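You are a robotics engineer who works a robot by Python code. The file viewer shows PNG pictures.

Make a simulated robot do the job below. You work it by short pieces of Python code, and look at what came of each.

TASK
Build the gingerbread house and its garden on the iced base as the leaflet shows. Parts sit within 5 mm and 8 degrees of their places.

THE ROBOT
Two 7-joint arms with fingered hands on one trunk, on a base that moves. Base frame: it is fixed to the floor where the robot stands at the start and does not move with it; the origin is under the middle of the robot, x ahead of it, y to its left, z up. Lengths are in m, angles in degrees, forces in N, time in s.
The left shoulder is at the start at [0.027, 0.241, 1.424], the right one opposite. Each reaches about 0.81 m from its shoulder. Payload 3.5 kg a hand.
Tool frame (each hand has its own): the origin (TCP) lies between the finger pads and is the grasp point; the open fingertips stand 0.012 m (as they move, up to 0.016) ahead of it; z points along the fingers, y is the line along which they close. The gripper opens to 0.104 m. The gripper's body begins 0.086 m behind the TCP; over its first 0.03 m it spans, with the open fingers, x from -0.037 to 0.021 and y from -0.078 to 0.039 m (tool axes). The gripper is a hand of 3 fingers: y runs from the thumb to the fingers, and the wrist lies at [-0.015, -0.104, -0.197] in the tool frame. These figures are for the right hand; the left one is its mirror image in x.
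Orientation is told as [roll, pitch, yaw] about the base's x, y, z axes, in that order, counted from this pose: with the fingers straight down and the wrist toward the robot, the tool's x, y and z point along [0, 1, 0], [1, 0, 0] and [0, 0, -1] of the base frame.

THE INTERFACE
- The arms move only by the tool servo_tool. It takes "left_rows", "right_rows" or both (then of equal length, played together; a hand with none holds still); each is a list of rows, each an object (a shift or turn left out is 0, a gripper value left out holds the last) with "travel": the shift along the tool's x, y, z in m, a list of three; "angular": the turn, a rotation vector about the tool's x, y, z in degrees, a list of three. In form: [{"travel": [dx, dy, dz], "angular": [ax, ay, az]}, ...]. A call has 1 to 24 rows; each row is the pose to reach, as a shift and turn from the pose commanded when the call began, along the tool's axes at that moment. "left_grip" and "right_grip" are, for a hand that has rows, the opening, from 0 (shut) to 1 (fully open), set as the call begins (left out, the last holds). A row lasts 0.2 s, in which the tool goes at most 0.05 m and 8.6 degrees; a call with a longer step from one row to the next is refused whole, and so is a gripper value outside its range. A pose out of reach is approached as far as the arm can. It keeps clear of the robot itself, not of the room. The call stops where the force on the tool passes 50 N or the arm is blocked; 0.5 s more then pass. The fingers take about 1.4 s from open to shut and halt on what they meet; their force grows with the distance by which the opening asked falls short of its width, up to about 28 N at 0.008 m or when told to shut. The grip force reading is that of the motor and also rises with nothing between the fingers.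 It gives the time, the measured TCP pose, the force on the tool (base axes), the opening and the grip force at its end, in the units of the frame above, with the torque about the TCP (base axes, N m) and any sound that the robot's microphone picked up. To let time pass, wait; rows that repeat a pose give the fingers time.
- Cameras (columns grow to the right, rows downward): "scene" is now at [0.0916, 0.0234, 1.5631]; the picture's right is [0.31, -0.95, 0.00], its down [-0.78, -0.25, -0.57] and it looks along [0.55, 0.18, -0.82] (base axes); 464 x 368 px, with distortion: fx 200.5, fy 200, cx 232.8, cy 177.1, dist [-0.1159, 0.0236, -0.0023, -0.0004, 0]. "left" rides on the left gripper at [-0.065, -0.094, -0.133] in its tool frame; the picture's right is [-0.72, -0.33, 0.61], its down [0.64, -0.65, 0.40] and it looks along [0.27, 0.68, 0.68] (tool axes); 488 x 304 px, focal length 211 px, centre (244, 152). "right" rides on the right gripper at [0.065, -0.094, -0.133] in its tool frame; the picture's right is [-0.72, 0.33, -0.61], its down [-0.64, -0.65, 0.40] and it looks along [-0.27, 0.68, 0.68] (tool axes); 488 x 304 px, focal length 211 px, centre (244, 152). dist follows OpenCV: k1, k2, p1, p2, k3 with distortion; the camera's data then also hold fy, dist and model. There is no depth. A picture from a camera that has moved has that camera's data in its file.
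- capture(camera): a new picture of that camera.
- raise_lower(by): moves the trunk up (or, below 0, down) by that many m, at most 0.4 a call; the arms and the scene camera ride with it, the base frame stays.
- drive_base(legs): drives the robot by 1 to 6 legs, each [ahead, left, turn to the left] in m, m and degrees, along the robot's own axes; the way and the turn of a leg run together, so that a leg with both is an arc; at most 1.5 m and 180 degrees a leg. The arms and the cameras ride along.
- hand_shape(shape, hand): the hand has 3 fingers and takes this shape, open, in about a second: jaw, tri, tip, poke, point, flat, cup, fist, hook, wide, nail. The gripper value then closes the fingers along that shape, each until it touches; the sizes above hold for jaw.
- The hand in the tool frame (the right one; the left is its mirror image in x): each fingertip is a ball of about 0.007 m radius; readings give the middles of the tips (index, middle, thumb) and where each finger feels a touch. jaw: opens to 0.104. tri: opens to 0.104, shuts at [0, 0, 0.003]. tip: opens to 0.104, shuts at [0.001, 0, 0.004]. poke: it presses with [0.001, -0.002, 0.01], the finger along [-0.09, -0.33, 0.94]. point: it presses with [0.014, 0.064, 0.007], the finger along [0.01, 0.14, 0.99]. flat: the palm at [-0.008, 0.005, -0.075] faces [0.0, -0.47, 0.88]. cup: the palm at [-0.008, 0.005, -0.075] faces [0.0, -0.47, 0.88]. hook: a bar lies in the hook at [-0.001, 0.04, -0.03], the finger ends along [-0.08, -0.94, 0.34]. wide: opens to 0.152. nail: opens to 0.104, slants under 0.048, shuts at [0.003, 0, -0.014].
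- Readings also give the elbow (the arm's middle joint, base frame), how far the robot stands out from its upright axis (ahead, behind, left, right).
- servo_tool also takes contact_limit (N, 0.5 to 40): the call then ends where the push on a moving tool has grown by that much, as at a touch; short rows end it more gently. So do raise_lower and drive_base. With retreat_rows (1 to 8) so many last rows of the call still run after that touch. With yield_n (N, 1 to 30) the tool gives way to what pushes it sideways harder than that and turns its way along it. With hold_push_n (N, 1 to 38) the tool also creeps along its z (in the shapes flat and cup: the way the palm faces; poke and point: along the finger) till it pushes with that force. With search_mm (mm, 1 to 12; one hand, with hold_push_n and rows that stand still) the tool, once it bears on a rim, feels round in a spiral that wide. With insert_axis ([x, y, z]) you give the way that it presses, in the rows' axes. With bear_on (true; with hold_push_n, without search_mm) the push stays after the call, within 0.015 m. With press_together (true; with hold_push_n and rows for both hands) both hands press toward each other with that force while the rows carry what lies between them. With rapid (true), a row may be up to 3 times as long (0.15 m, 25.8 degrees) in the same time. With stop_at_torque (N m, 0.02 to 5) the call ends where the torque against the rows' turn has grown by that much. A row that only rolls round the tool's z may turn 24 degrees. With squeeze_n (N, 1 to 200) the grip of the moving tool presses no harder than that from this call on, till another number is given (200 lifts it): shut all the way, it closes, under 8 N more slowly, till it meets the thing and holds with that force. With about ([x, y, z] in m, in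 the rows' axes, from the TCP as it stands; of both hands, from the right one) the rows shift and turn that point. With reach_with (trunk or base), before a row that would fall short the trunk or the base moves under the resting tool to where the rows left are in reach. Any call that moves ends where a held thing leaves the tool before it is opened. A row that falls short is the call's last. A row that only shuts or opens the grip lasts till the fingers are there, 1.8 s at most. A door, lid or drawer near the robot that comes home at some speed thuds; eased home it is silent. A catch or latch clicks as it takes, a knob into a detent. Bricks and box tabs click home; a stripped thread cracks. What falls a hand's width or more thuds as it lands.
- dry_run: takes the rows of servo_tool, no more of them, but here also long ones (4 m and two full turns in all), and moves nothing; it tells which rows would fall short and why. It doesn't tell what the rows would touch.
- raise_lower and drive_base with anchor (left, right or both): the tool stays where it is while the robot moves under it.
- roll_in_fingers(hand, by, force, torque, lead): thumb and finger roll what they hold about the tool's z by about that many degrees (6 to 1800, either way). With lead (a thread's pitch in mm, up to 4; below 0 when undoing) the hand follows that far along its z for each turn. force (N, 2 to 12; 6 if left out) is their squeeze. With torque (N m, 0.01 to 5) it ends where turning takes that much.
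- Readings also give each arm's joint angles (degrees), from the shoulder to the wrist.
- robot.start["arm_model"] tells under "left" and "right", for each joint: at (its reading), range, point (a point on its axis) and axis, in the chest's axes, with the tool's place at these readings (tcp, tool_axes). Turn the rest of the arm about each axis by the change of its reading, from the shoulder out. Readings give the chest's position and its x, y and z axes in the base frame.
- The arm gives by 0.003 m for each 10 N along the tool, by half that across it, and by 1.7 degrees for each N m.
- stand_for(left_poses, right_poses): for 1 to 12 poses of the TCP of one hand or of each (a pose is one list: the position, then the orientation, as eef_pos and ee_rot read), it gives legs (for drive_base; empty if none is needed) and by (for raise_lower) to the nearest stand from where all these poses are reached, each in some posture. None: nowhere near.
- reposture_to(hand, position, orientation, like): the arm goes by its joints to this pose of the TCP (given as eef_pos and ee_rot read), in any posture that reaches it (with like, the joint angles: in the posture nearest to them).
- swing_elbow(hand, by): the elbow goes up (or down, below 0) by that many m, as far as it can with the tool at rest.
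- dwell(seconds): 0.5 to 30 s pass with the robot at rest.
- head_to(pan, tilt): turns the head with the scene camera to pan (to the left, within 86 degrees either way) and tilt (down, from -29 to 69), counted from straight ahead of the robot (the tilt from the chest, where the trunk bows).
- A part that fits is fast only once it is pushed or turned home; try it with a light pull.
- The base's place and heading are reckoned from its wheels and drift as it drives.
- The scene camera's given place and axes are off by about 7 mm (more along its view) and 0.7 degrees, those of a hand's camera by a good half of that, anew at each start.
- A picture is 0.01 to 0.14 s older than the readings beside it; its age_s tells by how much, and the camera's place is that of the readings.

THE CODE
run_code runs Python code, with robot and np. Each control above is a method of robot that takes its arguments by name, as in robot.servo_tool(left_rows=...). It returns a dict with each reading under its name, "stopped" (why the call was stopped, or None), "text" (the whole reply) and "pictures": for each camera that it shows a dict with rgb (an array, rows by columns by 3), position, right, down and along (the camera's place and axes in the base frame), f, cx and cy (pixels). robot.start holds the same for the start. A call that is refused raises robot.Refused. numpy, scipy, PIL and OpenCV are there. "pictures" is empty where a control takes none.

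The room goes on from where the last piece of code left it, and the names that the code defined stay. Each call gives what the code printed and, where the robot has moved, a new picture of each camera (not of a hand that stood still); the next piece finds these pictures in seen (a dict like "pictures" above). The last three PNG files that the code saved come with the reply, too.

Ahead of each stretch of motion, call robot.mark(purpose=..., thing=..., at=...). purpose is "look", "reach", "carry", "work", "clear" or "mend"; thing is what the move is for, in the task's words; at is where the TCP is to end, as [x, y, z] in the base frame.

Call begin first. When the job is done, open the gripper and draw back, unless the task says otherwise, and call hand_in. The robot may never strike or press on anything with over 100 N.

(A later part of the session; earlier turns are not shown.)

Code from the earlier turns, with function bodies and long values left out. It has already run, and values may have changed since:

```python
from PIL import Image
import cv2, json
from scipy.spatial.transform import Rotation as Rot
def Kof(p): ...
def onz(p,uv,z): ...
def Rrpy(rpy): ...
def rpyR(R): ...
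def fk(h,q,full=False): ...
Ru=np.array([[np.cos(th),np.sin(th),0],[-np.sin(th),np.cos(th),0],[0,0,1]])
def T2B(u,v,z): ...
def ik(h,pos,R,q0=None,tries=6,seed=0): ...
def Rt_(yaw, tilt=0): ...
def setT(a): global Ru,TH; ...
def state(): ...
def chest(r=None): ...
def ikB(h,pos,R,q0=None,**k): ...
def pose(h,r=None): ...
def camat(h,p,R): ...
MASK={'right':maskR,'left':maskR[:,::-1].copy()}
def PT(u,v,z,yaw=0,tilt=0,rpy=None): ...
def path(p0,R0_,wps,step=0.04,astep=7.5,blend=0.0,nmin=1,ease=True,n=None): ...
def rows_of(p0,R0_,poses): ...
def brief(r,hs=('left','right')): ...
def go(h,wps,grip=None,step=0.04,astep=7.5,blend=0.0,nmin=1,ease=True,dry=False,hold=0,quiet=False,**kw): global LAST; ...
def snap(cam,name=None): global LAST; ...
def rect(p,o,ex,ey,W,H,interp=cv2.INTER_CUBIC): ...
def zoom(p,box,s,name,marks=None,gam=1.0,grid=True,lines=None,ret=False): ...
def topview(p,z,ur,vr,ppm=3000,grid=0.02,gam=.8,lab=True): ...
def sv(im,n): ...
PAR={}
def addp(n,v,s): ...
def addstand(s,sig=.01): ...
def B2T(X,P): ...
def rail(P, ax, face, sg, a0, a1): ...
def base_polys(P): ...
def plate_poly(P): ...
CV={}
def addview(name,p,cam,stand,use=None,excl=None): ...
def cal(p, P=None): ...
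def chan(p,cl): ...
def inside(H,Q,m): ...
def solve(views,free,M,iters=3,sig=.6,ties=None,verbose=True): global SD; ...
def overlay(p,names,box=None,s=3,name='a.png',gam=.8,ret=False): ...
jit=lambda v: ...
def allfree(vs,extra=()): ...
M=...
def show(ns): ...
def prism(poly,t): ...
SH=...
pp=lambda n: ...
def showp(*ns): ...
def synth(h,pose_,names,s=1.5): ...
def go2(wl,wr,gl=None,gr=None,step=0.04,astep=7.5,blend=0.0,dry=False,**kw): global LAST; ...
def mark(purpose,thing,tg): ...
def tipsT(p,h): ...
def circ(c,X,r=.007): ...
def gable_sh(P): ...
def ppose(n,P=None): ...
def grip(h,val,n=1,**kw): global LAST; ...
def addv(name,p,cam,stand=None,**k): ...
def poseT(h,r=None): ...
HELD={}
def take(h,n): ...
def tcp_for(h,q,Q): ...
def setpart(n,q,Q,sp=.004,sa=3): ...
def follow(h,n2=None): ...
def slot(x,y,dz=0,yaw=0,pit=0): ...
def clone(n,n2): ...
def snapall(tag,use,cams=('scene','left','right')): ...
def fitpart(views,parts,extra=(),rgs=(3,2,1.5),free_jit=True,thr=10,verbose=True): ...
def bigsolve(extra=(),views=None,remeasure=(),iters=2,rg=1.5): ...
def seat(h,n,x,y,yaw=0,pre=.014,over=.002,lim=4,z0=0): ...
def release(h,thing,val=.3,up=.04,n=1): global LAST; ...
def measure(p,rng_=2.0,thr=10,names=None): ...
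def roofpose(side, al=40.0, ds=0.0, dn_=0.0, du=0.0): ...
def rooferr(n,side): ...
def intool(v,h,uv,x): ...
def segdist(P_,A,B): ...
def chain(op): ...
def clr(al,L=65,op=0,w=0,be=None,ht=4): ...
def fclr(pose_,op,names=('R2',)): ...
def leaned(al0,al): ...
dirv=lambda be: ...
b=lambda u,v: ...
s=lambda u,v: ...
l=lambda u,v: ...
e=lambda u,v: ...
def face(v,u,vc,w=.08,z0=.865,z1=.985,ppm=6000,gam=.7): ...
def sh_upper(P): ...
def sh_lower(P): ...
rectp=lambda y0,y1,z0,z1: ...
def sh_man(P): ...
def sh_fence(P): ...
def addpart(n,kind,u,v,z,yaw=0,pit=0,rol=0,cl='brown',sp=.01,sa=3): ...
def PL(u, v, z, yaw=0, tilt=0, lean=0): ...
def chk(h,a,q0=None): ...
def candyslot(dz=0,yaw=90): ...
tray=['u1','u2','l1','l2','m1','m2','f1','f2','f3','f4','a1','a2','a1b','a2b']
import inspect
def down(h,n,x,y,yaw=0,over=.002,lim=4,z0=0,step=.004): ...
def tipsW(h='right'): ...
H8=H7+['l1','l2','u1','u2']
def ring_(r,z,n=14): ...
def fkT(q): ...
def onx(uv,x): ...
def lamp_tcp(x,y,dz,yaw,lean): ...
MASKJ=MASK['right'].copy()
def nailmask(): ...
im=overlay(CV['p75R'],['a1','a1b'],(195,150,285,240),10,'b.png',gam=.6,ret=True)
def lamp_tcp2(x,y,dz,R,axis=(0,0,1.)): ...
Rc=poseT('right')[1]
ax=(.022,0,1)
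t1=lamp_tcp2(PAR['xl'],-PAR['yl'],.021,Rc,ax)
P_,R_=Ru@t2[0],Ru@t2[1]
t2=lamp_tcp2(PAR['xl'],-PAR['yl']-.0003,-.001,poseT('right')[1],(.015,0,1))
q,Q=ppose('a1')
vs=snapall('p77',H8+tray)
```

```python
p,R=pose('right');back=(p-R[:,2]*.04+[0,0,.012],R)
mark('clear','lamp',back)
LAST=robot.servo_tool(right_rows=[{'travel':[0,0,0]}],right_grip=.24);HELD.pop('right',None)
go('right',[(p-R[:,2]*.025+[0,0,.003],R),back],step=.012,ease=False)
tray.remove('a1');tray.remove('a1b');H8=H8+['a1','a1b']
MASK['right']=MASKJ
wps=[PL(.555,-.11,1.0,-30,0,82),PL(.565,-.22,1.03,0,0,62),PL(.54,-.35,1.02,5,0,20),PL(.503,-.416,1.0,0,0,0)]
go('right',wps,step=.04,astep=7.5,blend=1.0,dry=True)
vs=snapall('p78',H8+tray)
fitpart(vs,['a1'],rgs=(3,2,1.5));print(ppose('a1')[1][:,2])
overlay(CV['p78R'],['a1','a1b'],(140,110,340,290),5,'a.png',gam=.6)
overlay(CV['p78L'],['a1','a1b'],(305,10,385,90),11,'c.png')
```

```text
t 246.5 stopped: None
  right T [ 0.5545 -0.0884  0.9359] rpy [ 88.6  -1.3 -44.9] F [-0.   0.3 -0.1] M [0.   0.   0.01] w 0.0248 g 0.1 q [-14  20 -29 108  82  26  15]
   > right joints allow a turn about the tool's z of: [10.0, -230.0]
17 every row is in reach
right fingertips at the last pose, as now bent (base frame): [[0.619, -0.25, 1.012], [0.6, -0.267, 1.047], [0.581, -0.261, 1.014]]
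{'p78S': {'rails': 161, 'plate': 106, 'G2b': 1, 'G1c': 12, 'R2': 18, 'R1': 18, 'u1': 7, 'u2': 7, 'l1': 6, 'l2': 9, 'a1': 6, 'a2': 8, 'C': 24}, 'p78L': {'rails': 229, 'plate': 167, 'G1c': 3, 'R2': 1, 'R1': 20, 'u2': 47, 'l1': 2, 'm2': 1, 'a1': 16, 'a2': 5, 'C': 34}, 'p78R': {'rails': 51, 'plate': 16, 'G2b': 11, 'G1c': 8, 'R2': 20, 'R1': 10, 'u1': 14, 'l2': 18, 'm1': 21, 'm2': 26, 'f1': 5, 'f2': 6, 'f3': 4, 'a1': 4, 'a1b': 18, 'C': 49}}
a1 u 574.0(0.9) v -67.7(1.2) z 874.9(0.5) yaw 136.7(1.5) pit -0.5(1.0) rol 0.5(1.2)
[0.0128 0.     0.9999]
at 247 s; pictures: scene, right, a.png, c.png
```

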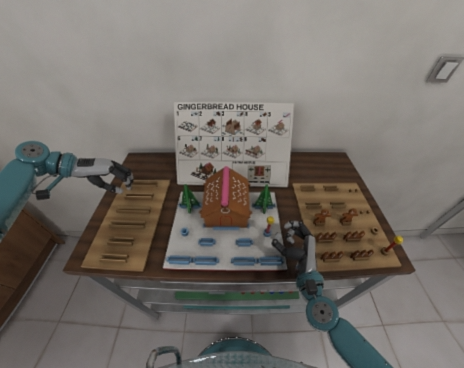

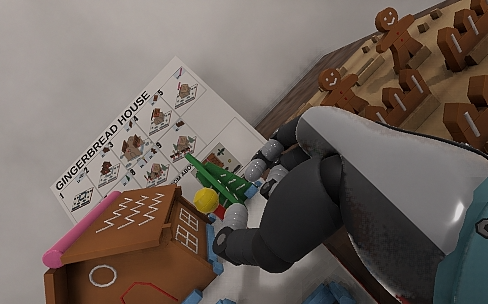

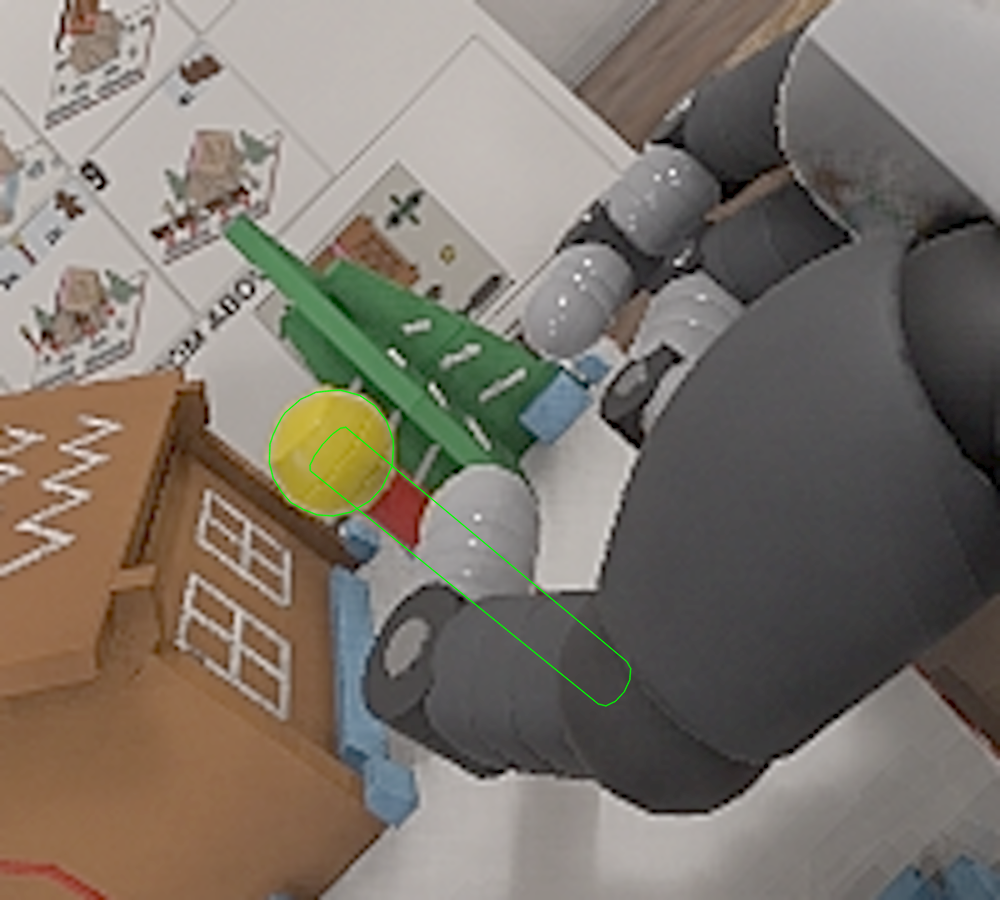

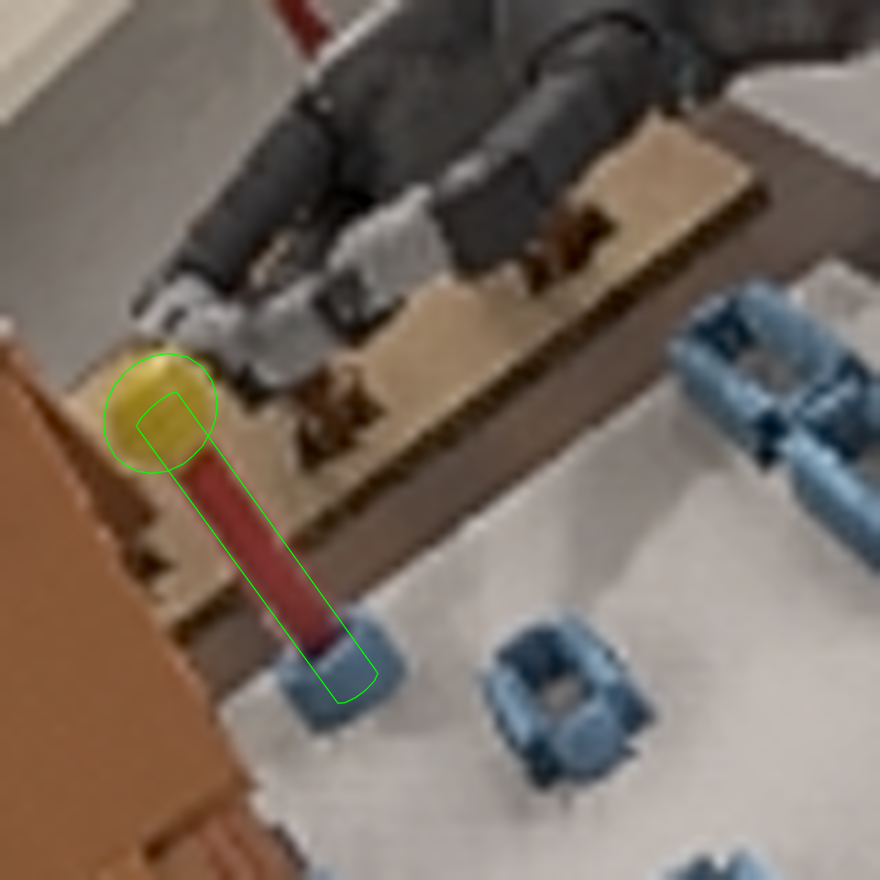

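```python
p,R=pose('right')
g=PL(.503,-.416,.92,0,0,0)
mark('reach','lamp',g)
go('right',[(p+[0,0,.04],R)]+wps,step=.04,astep=7.5,blend=.8)
if not LAST['stopped']:
    LAST=robot.hand_shape(shape='tri',hand='right');print(LAST['right_fingertips'],LAST['right_width'])
    go('right',PL(.503,-.416,.975,0,0,0),grip=.32,step=.005,ease=False)
    print(LAST['right_fingertips'],LAST['right_width'])
vs=snapall('p79',H8+tray)
fitpart(vs,['a2'],rgs=(3,2,1.5))
overlay(CV['p79R'],['a2','a2b'],(140,110,340,290),5,'a.png',gam=.6)
zoom(CV['p79L'],(290,0,370,60),11,'c.png')
```

```text
t 250.5 stopped: None
  right T [ 0.5043 -0.4181  0.9996] rpy [ 0.3 -0.4 -0. ] F [0.9 0.6 0.8] M [ 0.03 -0.01 -0.01] w 0.0248 g 0.2 q [ 18 110 -44 124  54 -25  54]
   > right joints allow a turn about the tool's z of: [130.0, -10.0]
[[0.0083, 0.0579, 0.0029], [-0.0095, 0.0517, 0.0047], [0.0018, -0.0589, 0.0025]] 0.0962
t 253.2 stopped: None
  right T [ 0.501  -0.4154  0.9748] rpy [-0.2  0.4  0.2] F [-0.5  0.1 -0.2] M [-0.02 -0.05  0.03] w 0.0368 g 1.7 q [ 19 105 -47 124  48 -27  56]
   > right joints allow a turn about the tool's z of: [130.0, -10.0]
[[0.0075, 0.0254, 0.004], [-0.0094, 0.0249, 0.0036], [0.0002, -0.0264, 0.0031]] 0.0368
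{'p79S': {'rails': 166, 'plate': 110, 'G2b': 1, 'G1c': 12, 'R2': 18, 'R1': 18, 'u1': 7, 'u2': 7, 'l1': 6, 'l2': 8, 'f1': 1, 'a1': 6, 'a2': 8, 'C': 24}, 'p79L': {'rails': 233, 'plate': 167, 'G1c': 4, 'R2': 1, 'R1': 20, 'u2': 47, 'l1': 2, 'm2': 1, 'f1': 1, 'f2': 1, 'f3': 1, 'f4': 3, 'a1': 16, 'a2': 12, 'C': 34}, 'p79R': {'m1': 38, 'm2': 17, 'f1': 20, 'f2': 14, 'f3': 16, 'f4': 4, 'a2': 18, 'a2b': 14}}
a2 u 502.3(1.0) v -417.3(0.9) z -0.0(0.2) yaw 0.0(1.5) pit -0.8(0.9) rol -0.3(0.8)
at 253 s; pictures: scene, right, a.png, c.png
```

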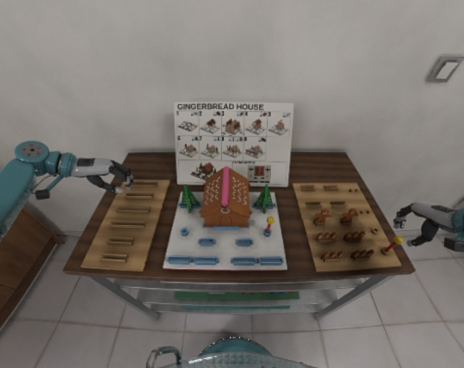

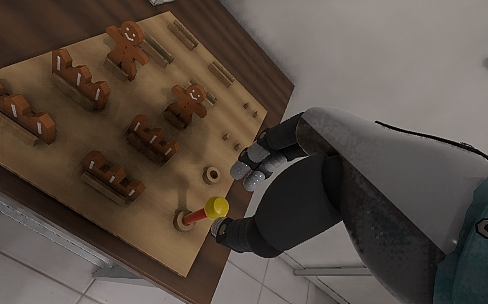

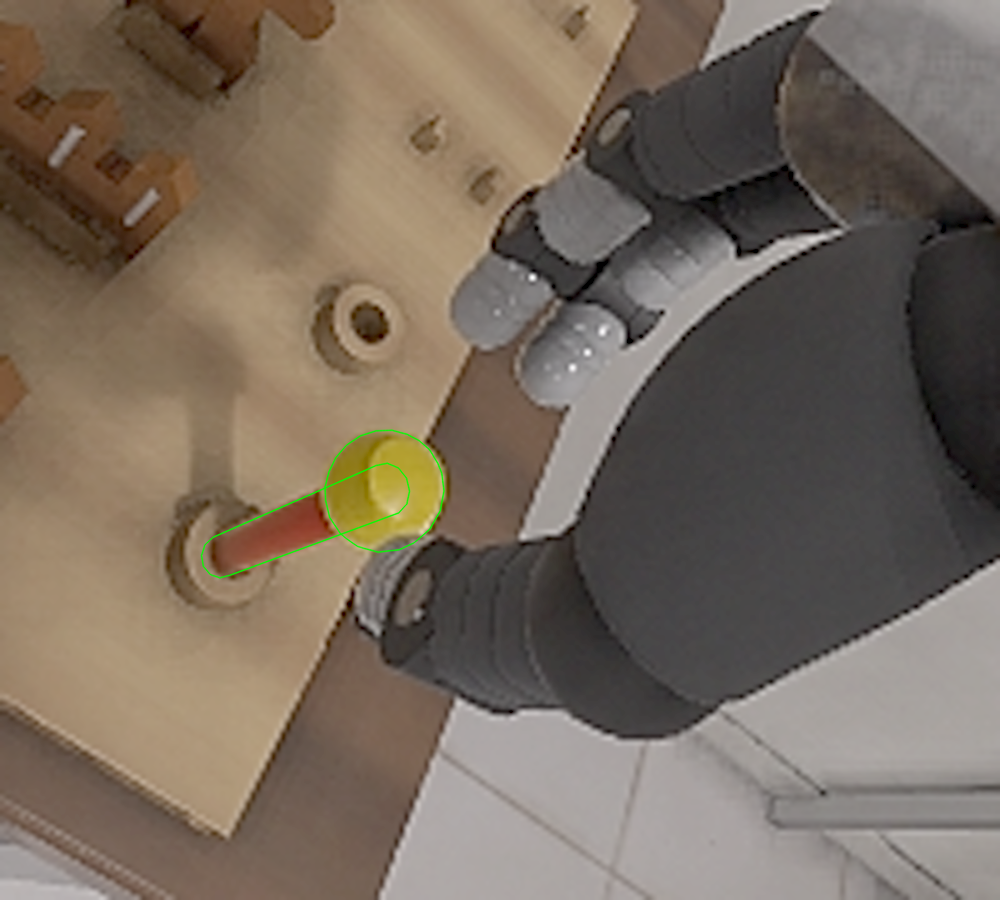

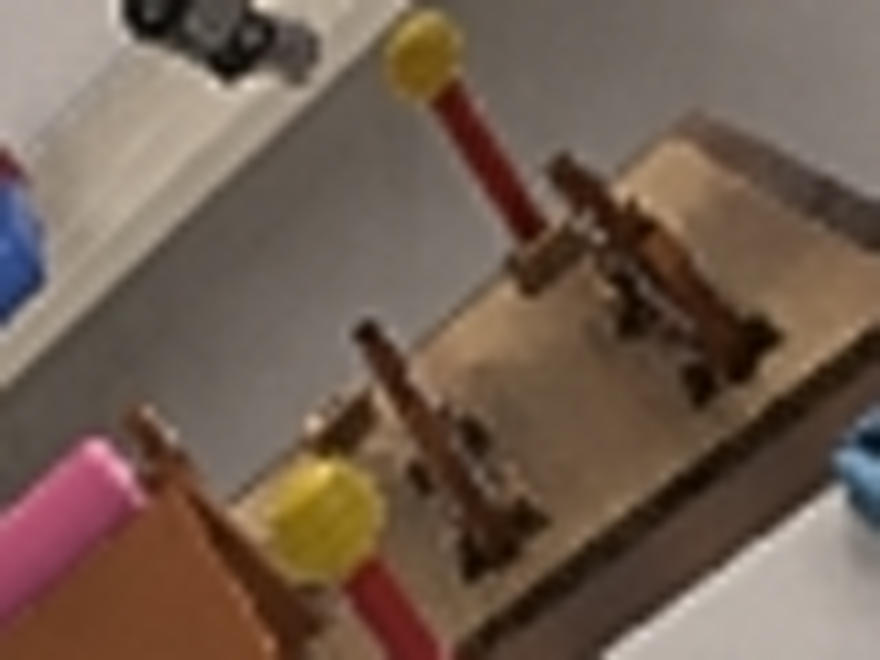

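```python
g=PL(.5022,-.4165,.9205,0,0,0)
mark('reach','lamp',g)
go('right',g,step=.015)
print(tipsW().round(4))
vs=snapall('p80',H8+tray)
fitpart(vs,['a2'],rgs=(3,2,1.5))
overlay(CV['p80R'],['a2','a2b'],(160,130,320,270),6,'a.png',gam=.6)
overlay(CV['p80L'],['a2','a2b'],(300,0,360,45),14,'c.png')
```

```text
t 254.6 stopped: None
  right T [ 0.5044 -0.4174  0.92  ] rpy [-0.3  0.   0.1] F [-0.3 -1.5 -0.6] M [-0.02 -0.03  0.01] w 0.0338 g 0.0 q [ 19  97 -52 118  35 -26  62]
   > right joints allow a turn about the tool's z of: [140.0, -10.0]
[[ 0.527  -0.4078  0.9154]
 [ 0.5275 -0.4263  0.9167]
 [ 0.4798 -0.4177  0.9174]]
{'p80S': {'rails': 166, 'plate': 110, 'G2b': 1, 'G1c': 12, 'R2': 18, 'R1': 18, 'u1': 7, 'u2': 7, 'l1': 6, 'l2': 9, 'a1': 6, 'a2': 6, 'C': 24}, 'p80L': {'rails': 229, 'plate': 167, 'G1c': 3, 'R2': 1, 'R1': 20, 'u2': 47, 'l1': 2, 'm2': 1, 'f1': 1, 'f2': 2, 'f3': 1, 'f4': 4, 'a1': 16, 'a2': 12, 'C': 34}, 'p80R': {'m1': 12, 'm2': 30, 'f1': 15, 'f2': 14, 'f3': 15, 'f4': 8, 'a2': 13, 'a2b': 4}}
a2 u 502.4(1.0) v -416.8(0.9) z -0.0(0.2) yaw 0.0(1.5) pit -0.4(1.0) rol -0.3(0.8)
at 255 s; pictures: scene, right, a.png, c.png
```

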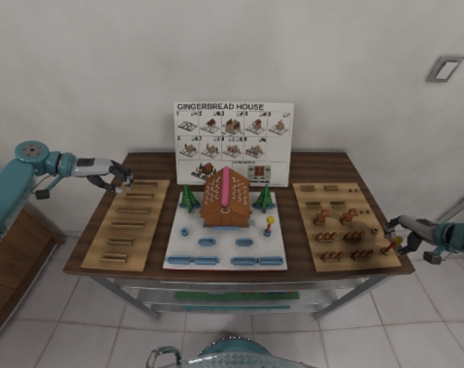

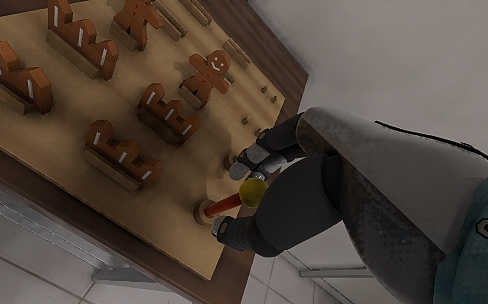

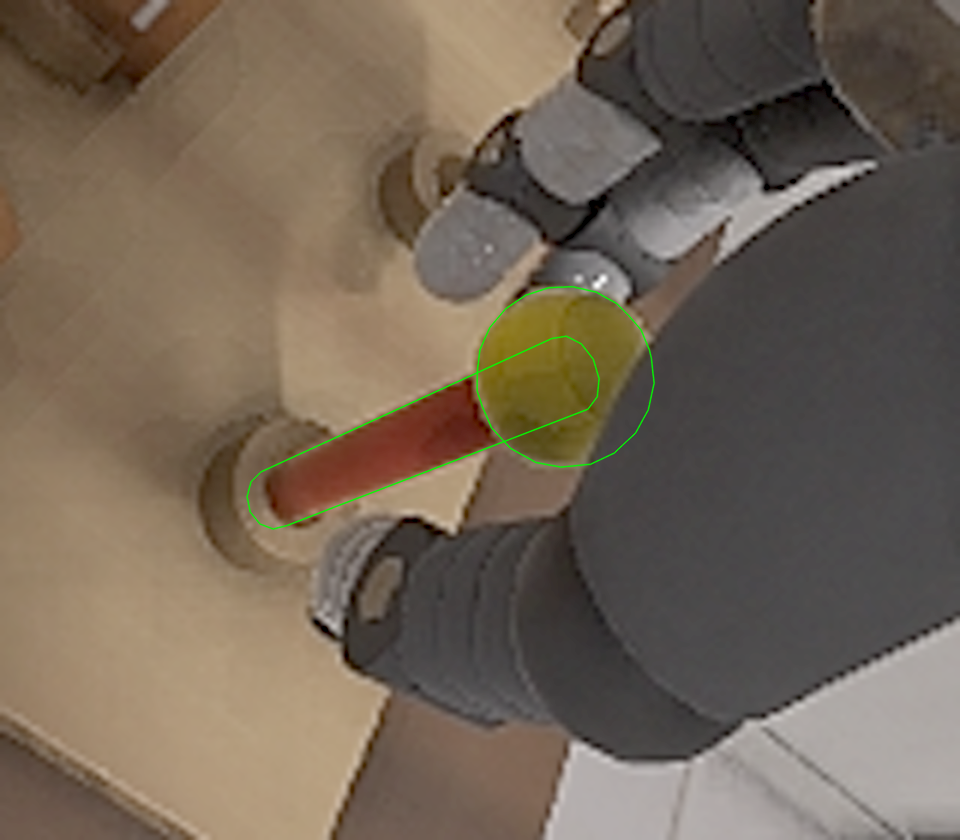

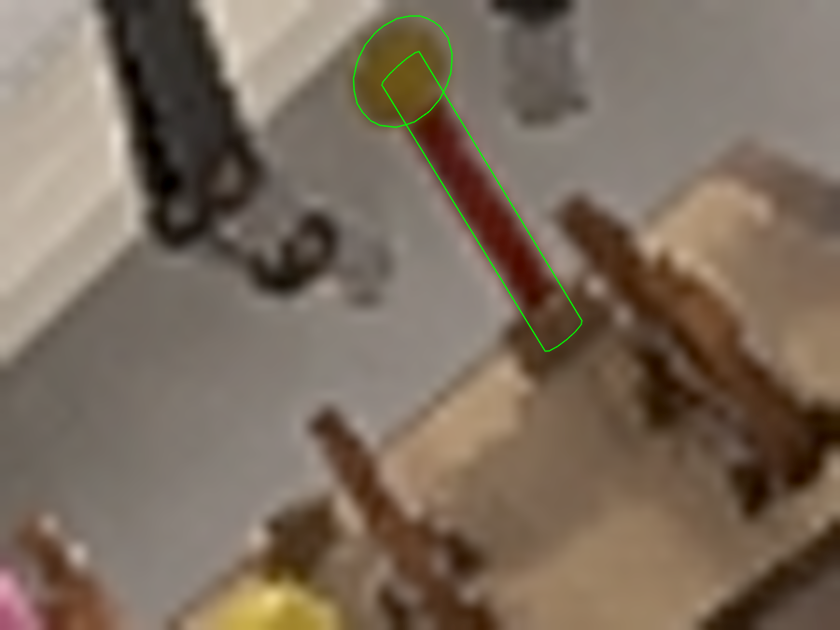

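```python
go('right',PL(.4995,-.4165,.9205,0,0,0),step=.003,ease=False,grip=.16,quiet=True)
print(tipsW().round(4))
grip('right',0,squeeze_n=4.5)
print(tipsW().round(4))
vs=snapall('p81',H8+tray)
overlay(CV['p81R'],['a2','a2b'],(160,130,320,270),6,'a.png',gam=.6)
overlay(CV['p81L'],['a2','a2b'],(300,0,360,45),14,'c.png')
```

```text
[[ 0.5136 -0.4065  0.9177]
 [ 0.5148 -0.4249  0.9185]
 [ 0.4827 -0.4157  0.9183]]
t 256.9 stopped: None
  right T [ 0.4984 -0.4158  0.9216] rpy [ 0.2 -0.2 -0.4] F [ 1.3 -0.3 -0.5] M [-0.04  0.01  0.01] w 0.0001 g 4.5 q [ 19  98 -53 119  33 -26  65]
   > left_mean force: [-0.06, 0.24, -0.2]
   > right_mean force: [-0.23, -0.2, 0.31]
   > right_touch: [[0.003, 0.0026, 0.0039], [-0.0049, 0.0055, 0.0032], [0.0, -0.0031, 0.0032]]
   > right joints allow a turn about the tool's z of: [140.0, -10.0]
  tips [[0.0094, 0.0053, 0.0047], [-0.009, 0.0092, 0.0042], [0.0002, -0.0099, 0.0033]]
[[ 0.5038 -0.4064  0.917 ]
 [ 0.5076 -0.4248  0.9174]
 [ 0.4885 -0.4155  0.9183]]
at 257 s; pictures: scene, right, a.png, c.png
```

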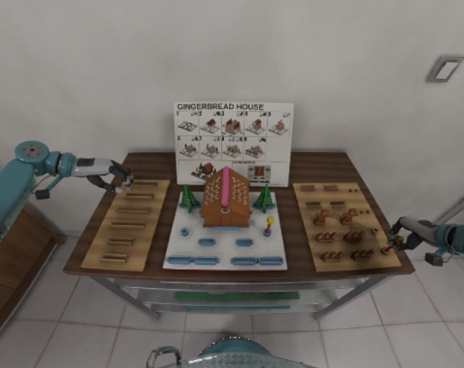

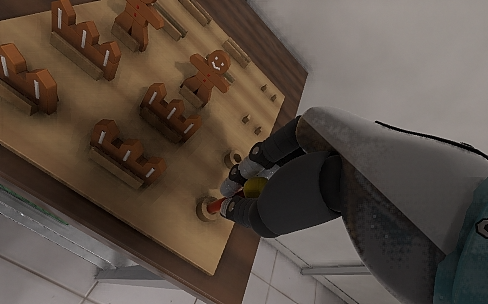

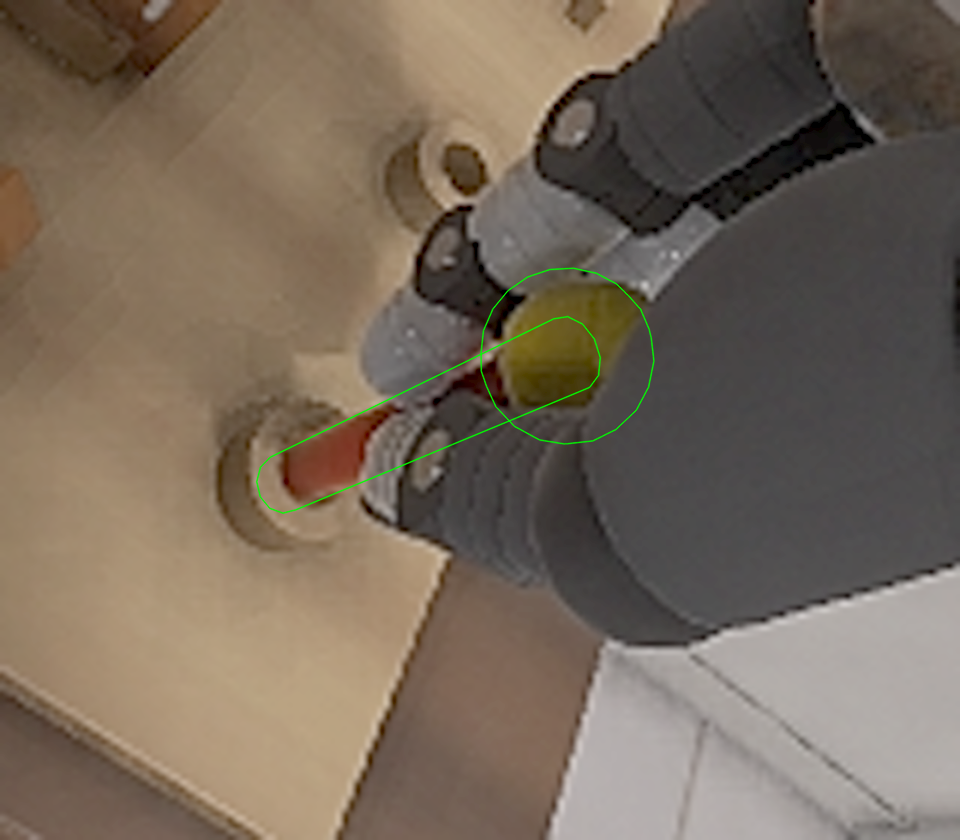

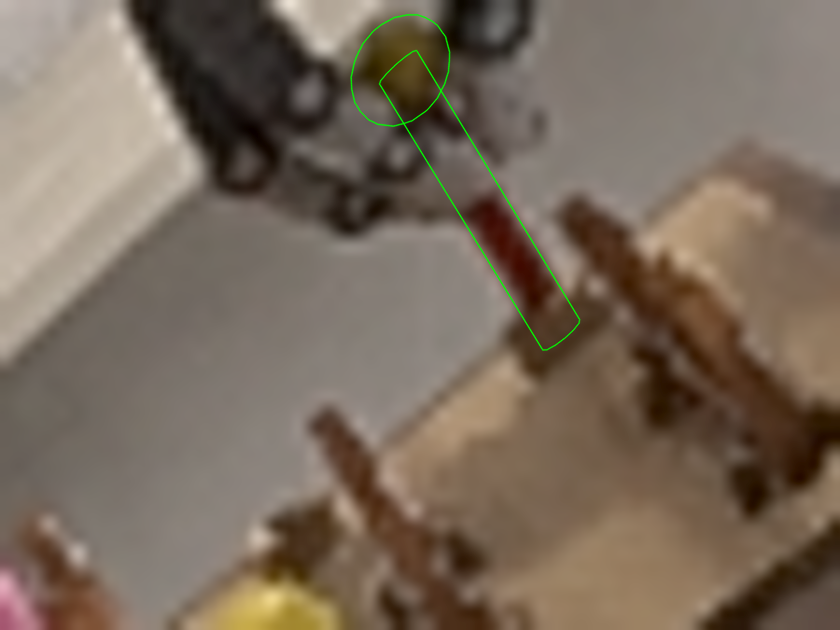

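```python
p,R=poseT('right');q,Q=ppose('a2')
pin=p+R@[-.0013,.0012,.0035];a_=(pin-q)/np.linalg.norm(pin-q);w=np.cross([0,0,1.],a_);setpart('a2',q,Rot.from_rotvec(w).as_matrix())
take('right','a2')
p,R=pose('right')
mark('carry','lamp',lamp_tcp2(PAR['xl'],PAR['yl'],.002,Ru@PL(0,0,0,20)[1]))
go('right',(p+[0,0,.024],R),step=.008,ease=False)
print(LAST['right_fingertips'])
follow('right')
vs=snapall('p82',H8+tray)
overlay(CV['p82R'],['a2','a2b'],(160,130,320,270),6,'a.png',gam=.6)
overlay(CV['p82L'],['a2','a2b'],(290,0,350,45),14,'c.png')
hov=lamp_tcp2(PAR['xl'],PAR['yl'],.035,Ru@PL(0,0,0,20)[1])
wps=[PL(.50,-.41,.975,0,0,0),PL(.505,-.33,.99,3,0,0),PL(.505,-.07,.99,10,0,0),PL(.515,.165,.985,20,0,0),(hov[0]+[0,0,.02],hov[1]),hov]
go('right',wps,step=.035,blend=.8,dry=True)
```

```text
in hand [-0.0012  0.0038  0.0508]
t 257.9 stopped: None
  right T [ 0.4983 -0.4158  0.9448] rpy [ 0.2 -0.2 -0.4] F [0.1 0.6 0.5] M [-0.    0.02 -0.02] w 0.0008 g 4.7 q [ 19 102 -51 122  38 -26  63]
   > right_touch: [[0.0025, 0.0025, 0.0038], [-0.0054, 0.005, 0.0034], [-0.0011, -0.0036, 0.0037]]
   > right joints allow a turn about the tool's z of: [130.0, -10.0]
[[0.0089, 0.0041, 0.0041], [-0.009, 0.0092, 0.0042], [0.0002, -0.0099, 0.0033]]
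21 every row is in reach
right fingertips at the last pose, as now bent (base frame): [[0.496, 0.349, 0.955], [0.51, 0.337, 0.954], [0.491, 0.334, 0.956]]
at 258 s; pictures: scene, right, a.png, c.png
```

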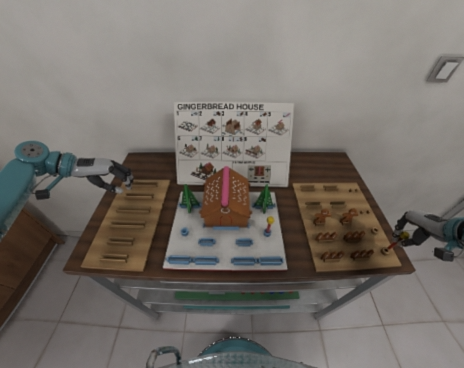

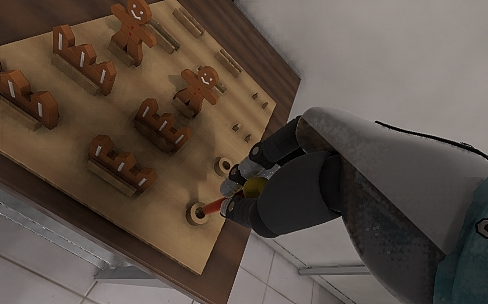

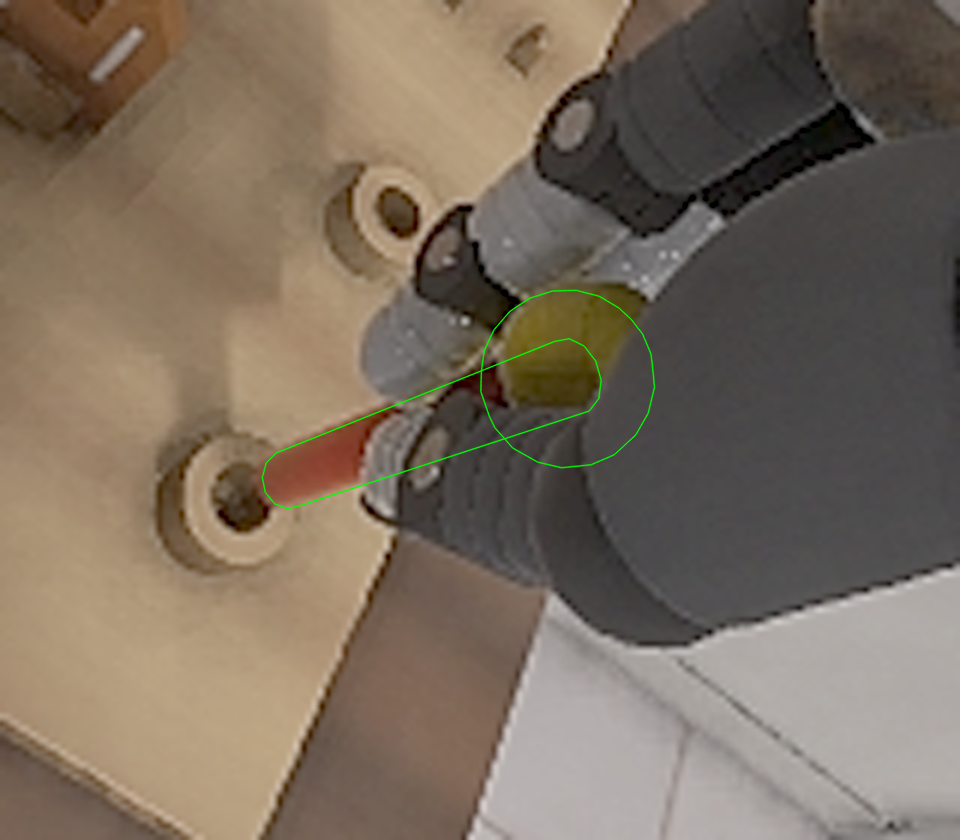

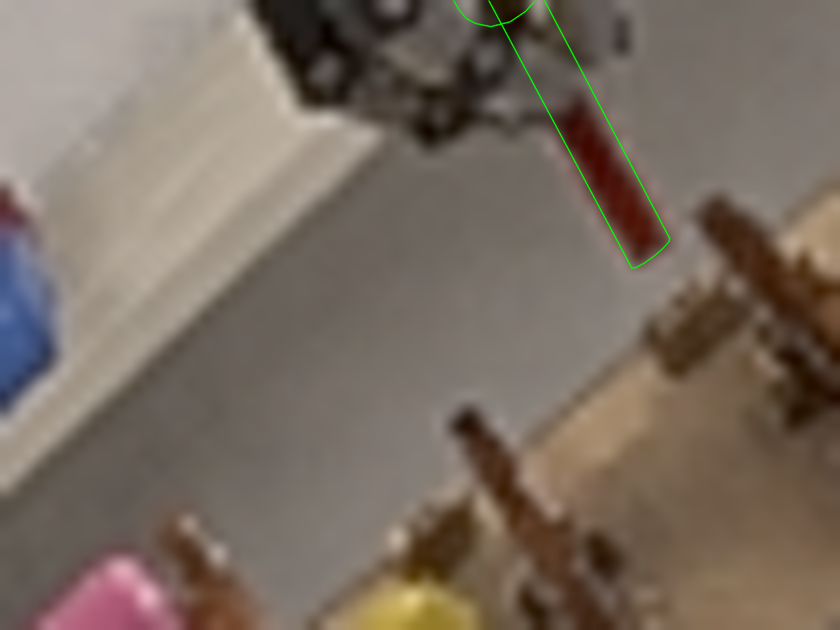

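```python
fitpart(vs,['a2'],rgs=(3,2,1.5));print(ppose('a2')[1][:,2])
take('right','a2')
hov=lamp_tcp2(PAR['xl'],PAR['yl'],.027,Ru@PL(0,0,0,20)[1])
wps=[PL(.50,-.41,.975,0,0,0),PL(.505,-.33,.99,3,0,0),PL(.505,-.07,.99,10,0,0),PL(.515,.17,.985,20,0,0),(hov[0]+[0,0,.025],hov[1]),hov]
go('right',wps,step=.035,blend=.7)
print(LAST['right_fingertips'])
follow('right')
vs=snapall('p83',H8+tray)
fitpart(vs,['a2'],rgs=(4,3,2,1.5));print(ppose('a2')[1][:,2],slot(PAR['xl'],PAR['yl'])[0])
overlay(CV['p83R'],['a2','a2b','rails'],(160,130,320,270),6,'a.png',gam=.6)
overlay(CV['p83L'],['a2','a2b','rails'],(290,50,400,160),8,'c.png')
```

```text
{'p82S': {'rails': 167, 'plate': 110, 'G2b': 1, 'G1c': 12, 'R2': 18, 'R1': 18, 'u1': 7, 'u2': 7, 'l1': 6, 'l2': 8, 'a1': 6, 'a2': 5, 'C': 24}, 'p82L': {'rails': 228, 'plate': 167, 'G1c': 3, 'R2': 2, 'R1': 20, 'u2': 47, 'l1': 2, 'm2': 1, 'f3': 1, 'f4': 4, 'a1': 16, 'a2': 8, 'C': 34}, 'p82R': {'m1': 37, 'm2': 28, 'f1': 20, 'f2': 8, 'f3': 15, 'f4': 11, 'a2': 10}}
a2 u 502.5(1.2) v -416.7(0.9) z 892.4(2.4) yaw 0.0(3.0) pit -2.2(2.2) rol 0.4(2.6)
[-0.0383 -0.0078  0.9992]
in hand [-0.0011  0.004   0.0524]
t 262.6 stopped: None
  right T [0.5719 0.1851 0.9525] rpy [-0.2  2.1 20.2] F [ 0.1  0.1 -0.7] M [ 0.02  0.01 -0.02] w 0.0009 g 4.7 q [ 70  -8 -85  81  32 -80  68]
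   > right_touch: [[0.0039, 0.0027, 0.0039], [-0.006, 0.0047, 0.0039], [-0.001, -0.0024, 0.0026]]
   > right joints allow a turn about the tool's z of: [40.0, -100.0]
[[0.0089, 0.0041, 0.0041], [-0.009, 0.0092, 0.0042], [0.0, -0.0082, 0.0031]]
{'p83S': {'rails': 137, 'plate': 80, 'G1c': 7, 'R2': 7, 'R1': 6, 'u1': 2, 'f3': 5, 'a1': 6, 'a2': 2, 'C': 11}, 'p83L': {'rails': 213, 'plate': 162, 'G1c': 1, 'R2': 1, 'R1': 17, 'u2': 47, 'l1': 2, 'f4': 5, 'a1': 15, 'a2': 22, 'a2b': 10, 'C': 20}, 'p83R': {'rails': 233, 'plate': 116, 'G1c': 10, 'l1': 2, 'a2': 11}}
a2 u 572.7(0.4) v 185.1(0.4) z 903.3(0.8) yaw 20.8(3.0) pit 1.7(0.9) rol 2.6(1.8)
[ 0.043  -0.0316  0.9986] [0.5763 0.1831 0.8728]
at 263 s; pictures: scene, right, a.png, c.png
```

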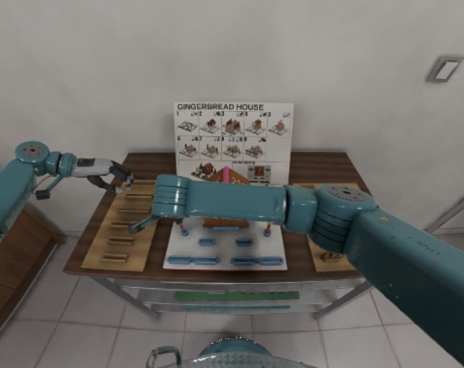

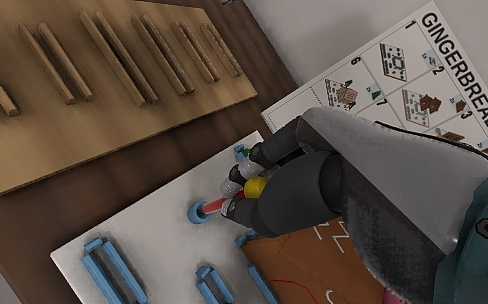

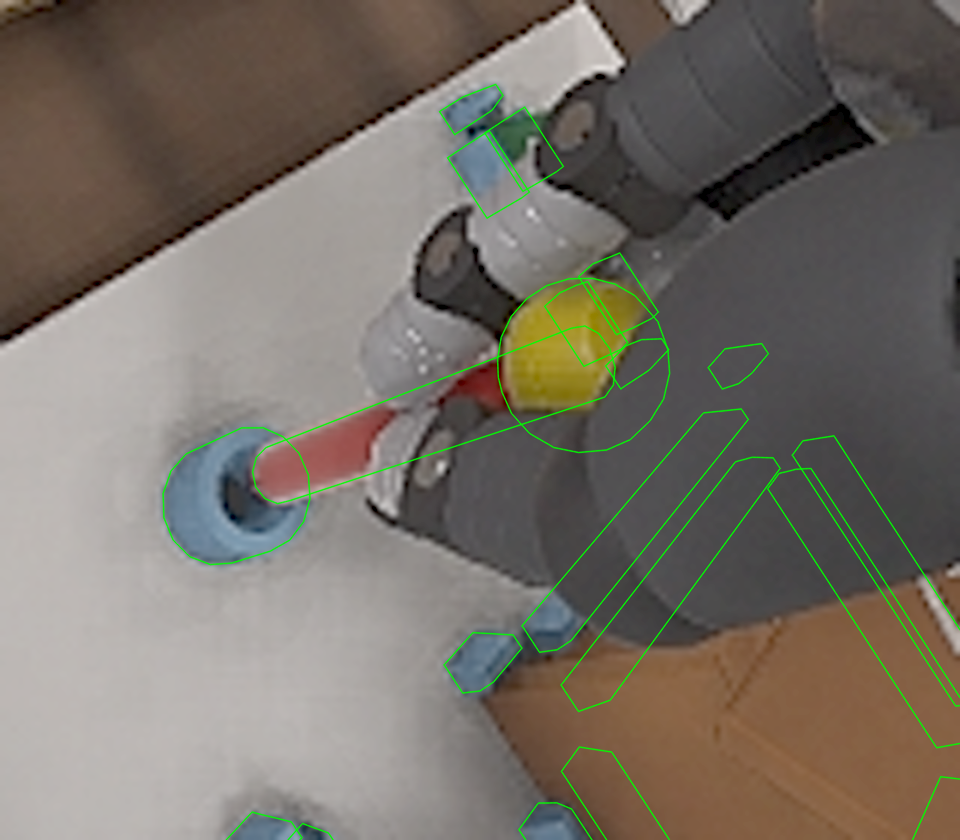

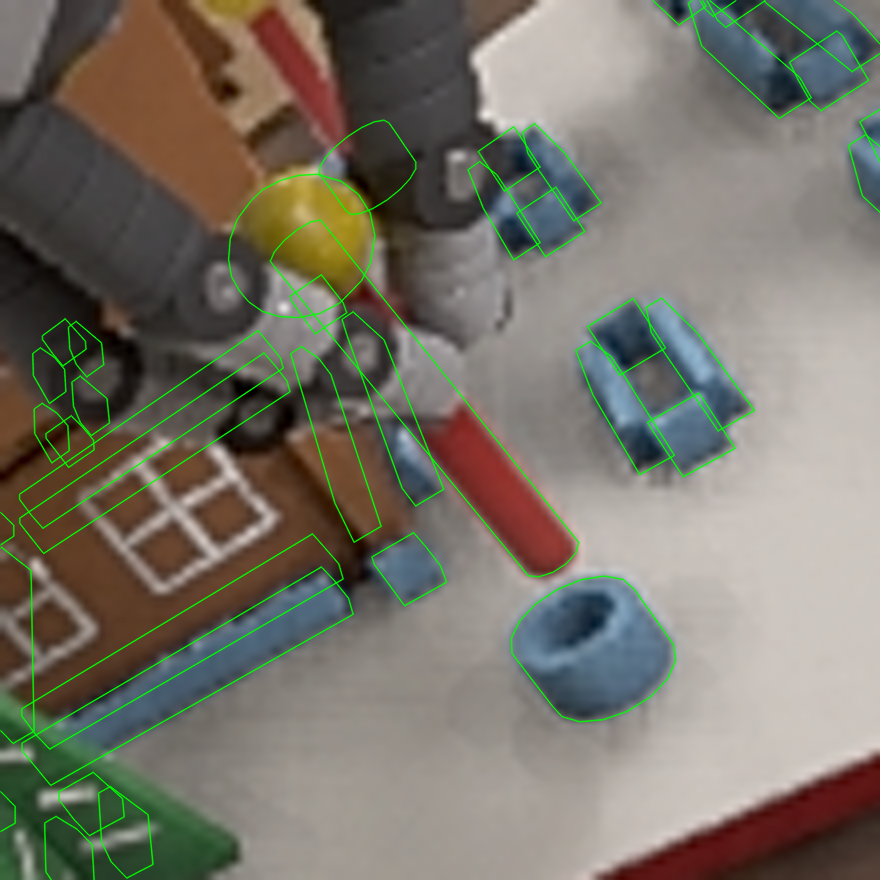

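```python
take('right','a2')
go('right',lamp_tcp2(PAR['xl'],PAR['yl'],.021,poseT('right')[1]),step=.005,ease=False)
follow('right');q,Q=ppose('a2');setpart('a2',q,Q,sp=.003,sa=1.5)
vs=snapall('p84',H8+tray,cams=('left','right'))
fitpart(vs,['a2'],rgs=(3,2,1.5));print(ppose('a2')[1][:,2],slot(PAR['xl'],PAR['yl'])[0])
overlay(CV['p84R'],['a2','a2b','rails'],(160,130,320,270),6,'a.png',gam=.6)
overlay(CV['p84L'],['a2','a2b','rails'],(290,50,400,160),8,'c.png')
```

```text
in hand [-0.0001  0.0025  0.0492]
t 263.6 stopped: None
  right T [0.5738 0.1833 0.9441] rpy [-2.9  0.3 20.2] F [ 0.1 -0.3 -0.5] M [-0.01  0.   -0.01] w 0.0009 g 4.6 q [ 69  -9 -87  80  29 -80  69]
   > right_touch: [[0.0038, 0.003, 0.004], [-0.0059, 0.0052, 0.0044], [-0.0004, -0.0018, 0.0028]]
   > right joints allow a turn about the tool's z of: [30.0, -100.0]
{'p84L': {'rails': 208, 'plate': 163, 'G1c': 1, 'R1': 20, 'u2': 47, 'l1': 2, 'f4': 4, 'a1': 16, 'a2': 19, 'a2b': 13, 'C': 22}, 'p84R': {'rails': 217, 'plate': 121, 'G1c': 9, 'l1': 3, 'a2': 11}}
a2 u 577.0(0.4) v 182.0(0.4) z 894.1(0.8) yaw 20.9(1.5) pit 0.2(0.7) rol 0.2(1.2)
[ 0.0047 -0.0025  1.    ] [0.5763 0.1831 0.8728]
at 264 s; pictures: scene, right, a.png, c.png
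```

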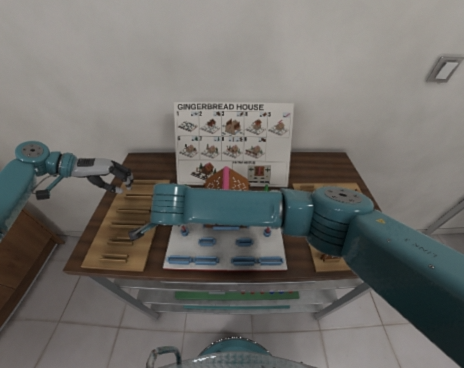

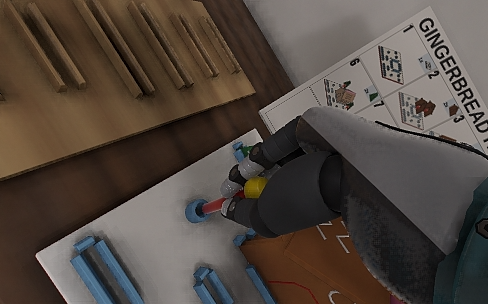

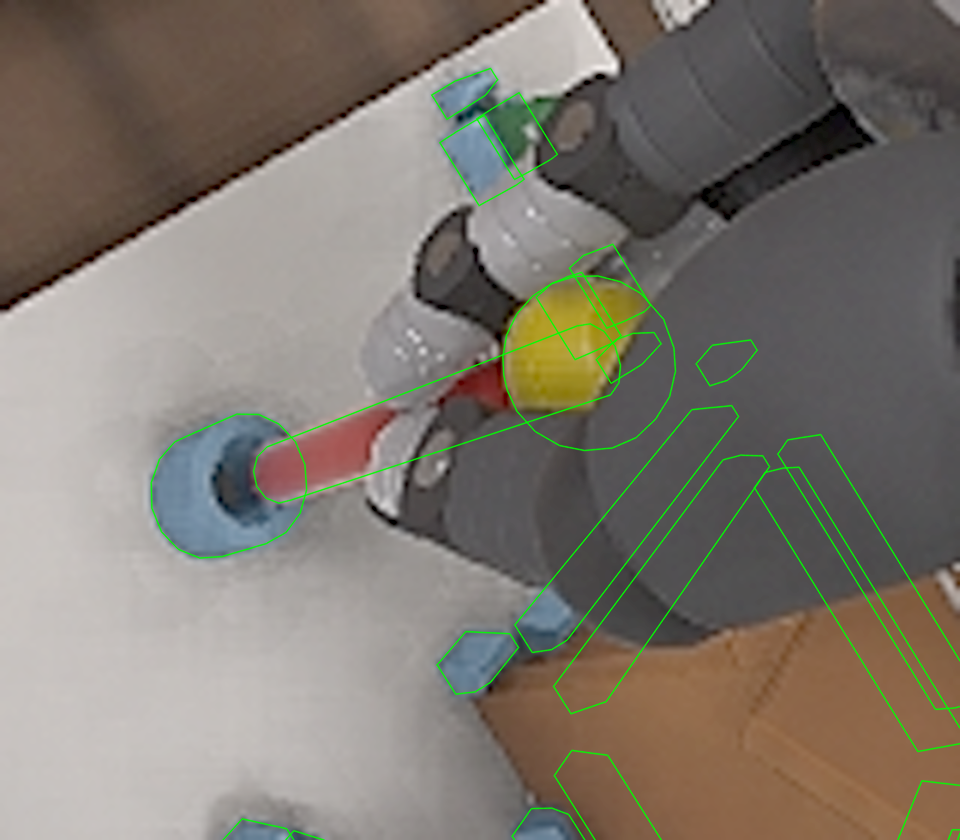

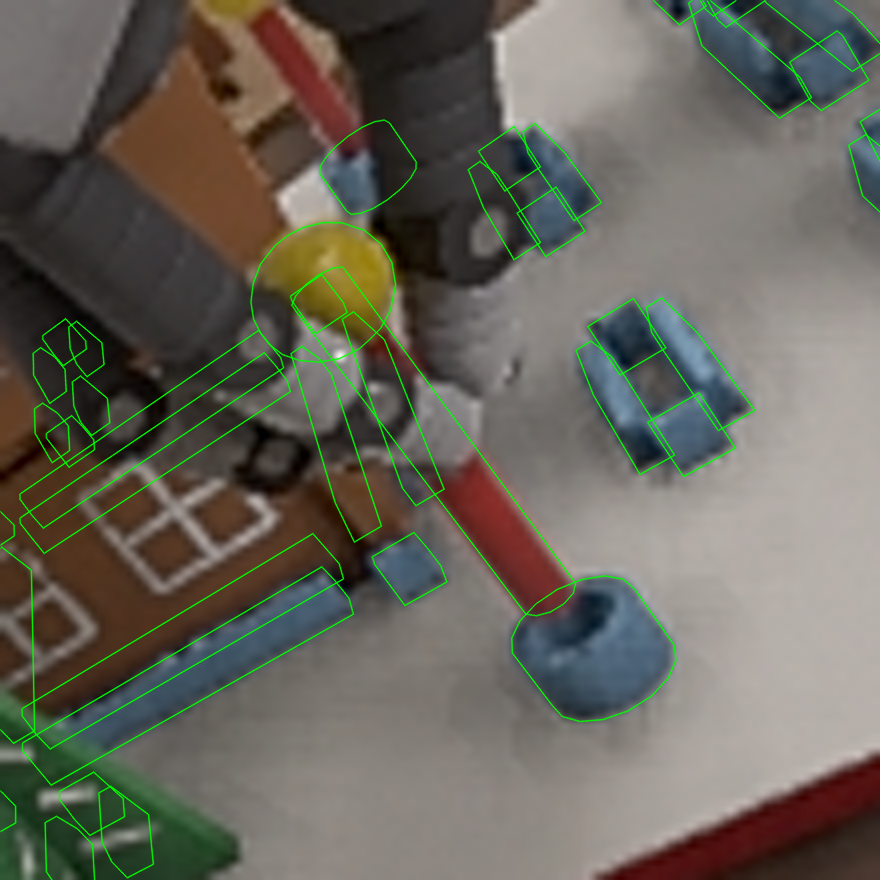

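```python
take('right','a2')
Rc=poseT('right')[1]
go('right',[lamp_tcp2(PAR['xl'],PAR['yl'],.017,Rc),lamp_tcp2(PAR['xl'],PAR['yl'],-.001,Rc)],step=.003,ease=False,contact_limit=2.5)
follow('right');q,Q=ppose('a2');setpart('a2',q,Q,sp=.003,sa=1.5);print((q-slot(PAR['xl'],PAR['yl'])[0])*1e3)
vs=snapall('p85',H8+tray,cams=('left','right'))
fitpart(vs,['a2'],rgs=(3,2,1.5));print(ppose('a2')[1][:,2])
overlay(CV['p85R'],['a2','a2b'],(160,130,320,270),6,'a.png',gam=.6)
overlay(CV['p85L'],['a2','a2b'],(290,50,400,160),8,'c.png')
```

```text
in hand [0.0002 0.0028 0.05  ]
t 265.9 stopped: stopped in row 8 (right hand): the force on the tool changed by as much as was asked; the commanded pose now lies on the row's line, as far along as the tool got
  right T [0.5734 0.1844 0.9252] rpy [-2.9  0.3 20.3] F [-1.  -0.1  0.8] M [-0.02 -0.01 -0.04] w 0.001 g 4.7 q [ 67 -10 -88  77  27 -78  69]
   > right_touch: [[0.0037, 0.0027, 0.0041], [-0.0063, 0.0049, 0.0033], [-0.0012, -0.0022, 0.0032]]
   > right joints allow a turn about the tool's z of: [30.0, -100.0]
   > stopped in row 8 (right hand): the force on the tool changed by as much as was asked; the commanded pose now lies on the row's line, as far along as the tool got
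[0.3433 0.052  2.3848]
{'p85L': {'rails': 204, 'plate': 159, 'G1c': 3, 'R1': 15, 'u2': 47, 'l1': 2, 'f4': 1, 'a1': 14, 'a2': 12, 'a2b': 12, 'C': 29}, 'p85R': {'rails': 203, 'plate': 123, 'W2': 1, 'G1c': 10}}
a2 u 576.2(0.7) v 182.9(2.7) z 874.9(1.6) yaw 21.0(1.5) pit 0.4(0.8) rol 0.3(1.4)
[ 0.0083 -0.0031  1.    ]
at 266 s; pictures: scene, right, a.png, c.png
```

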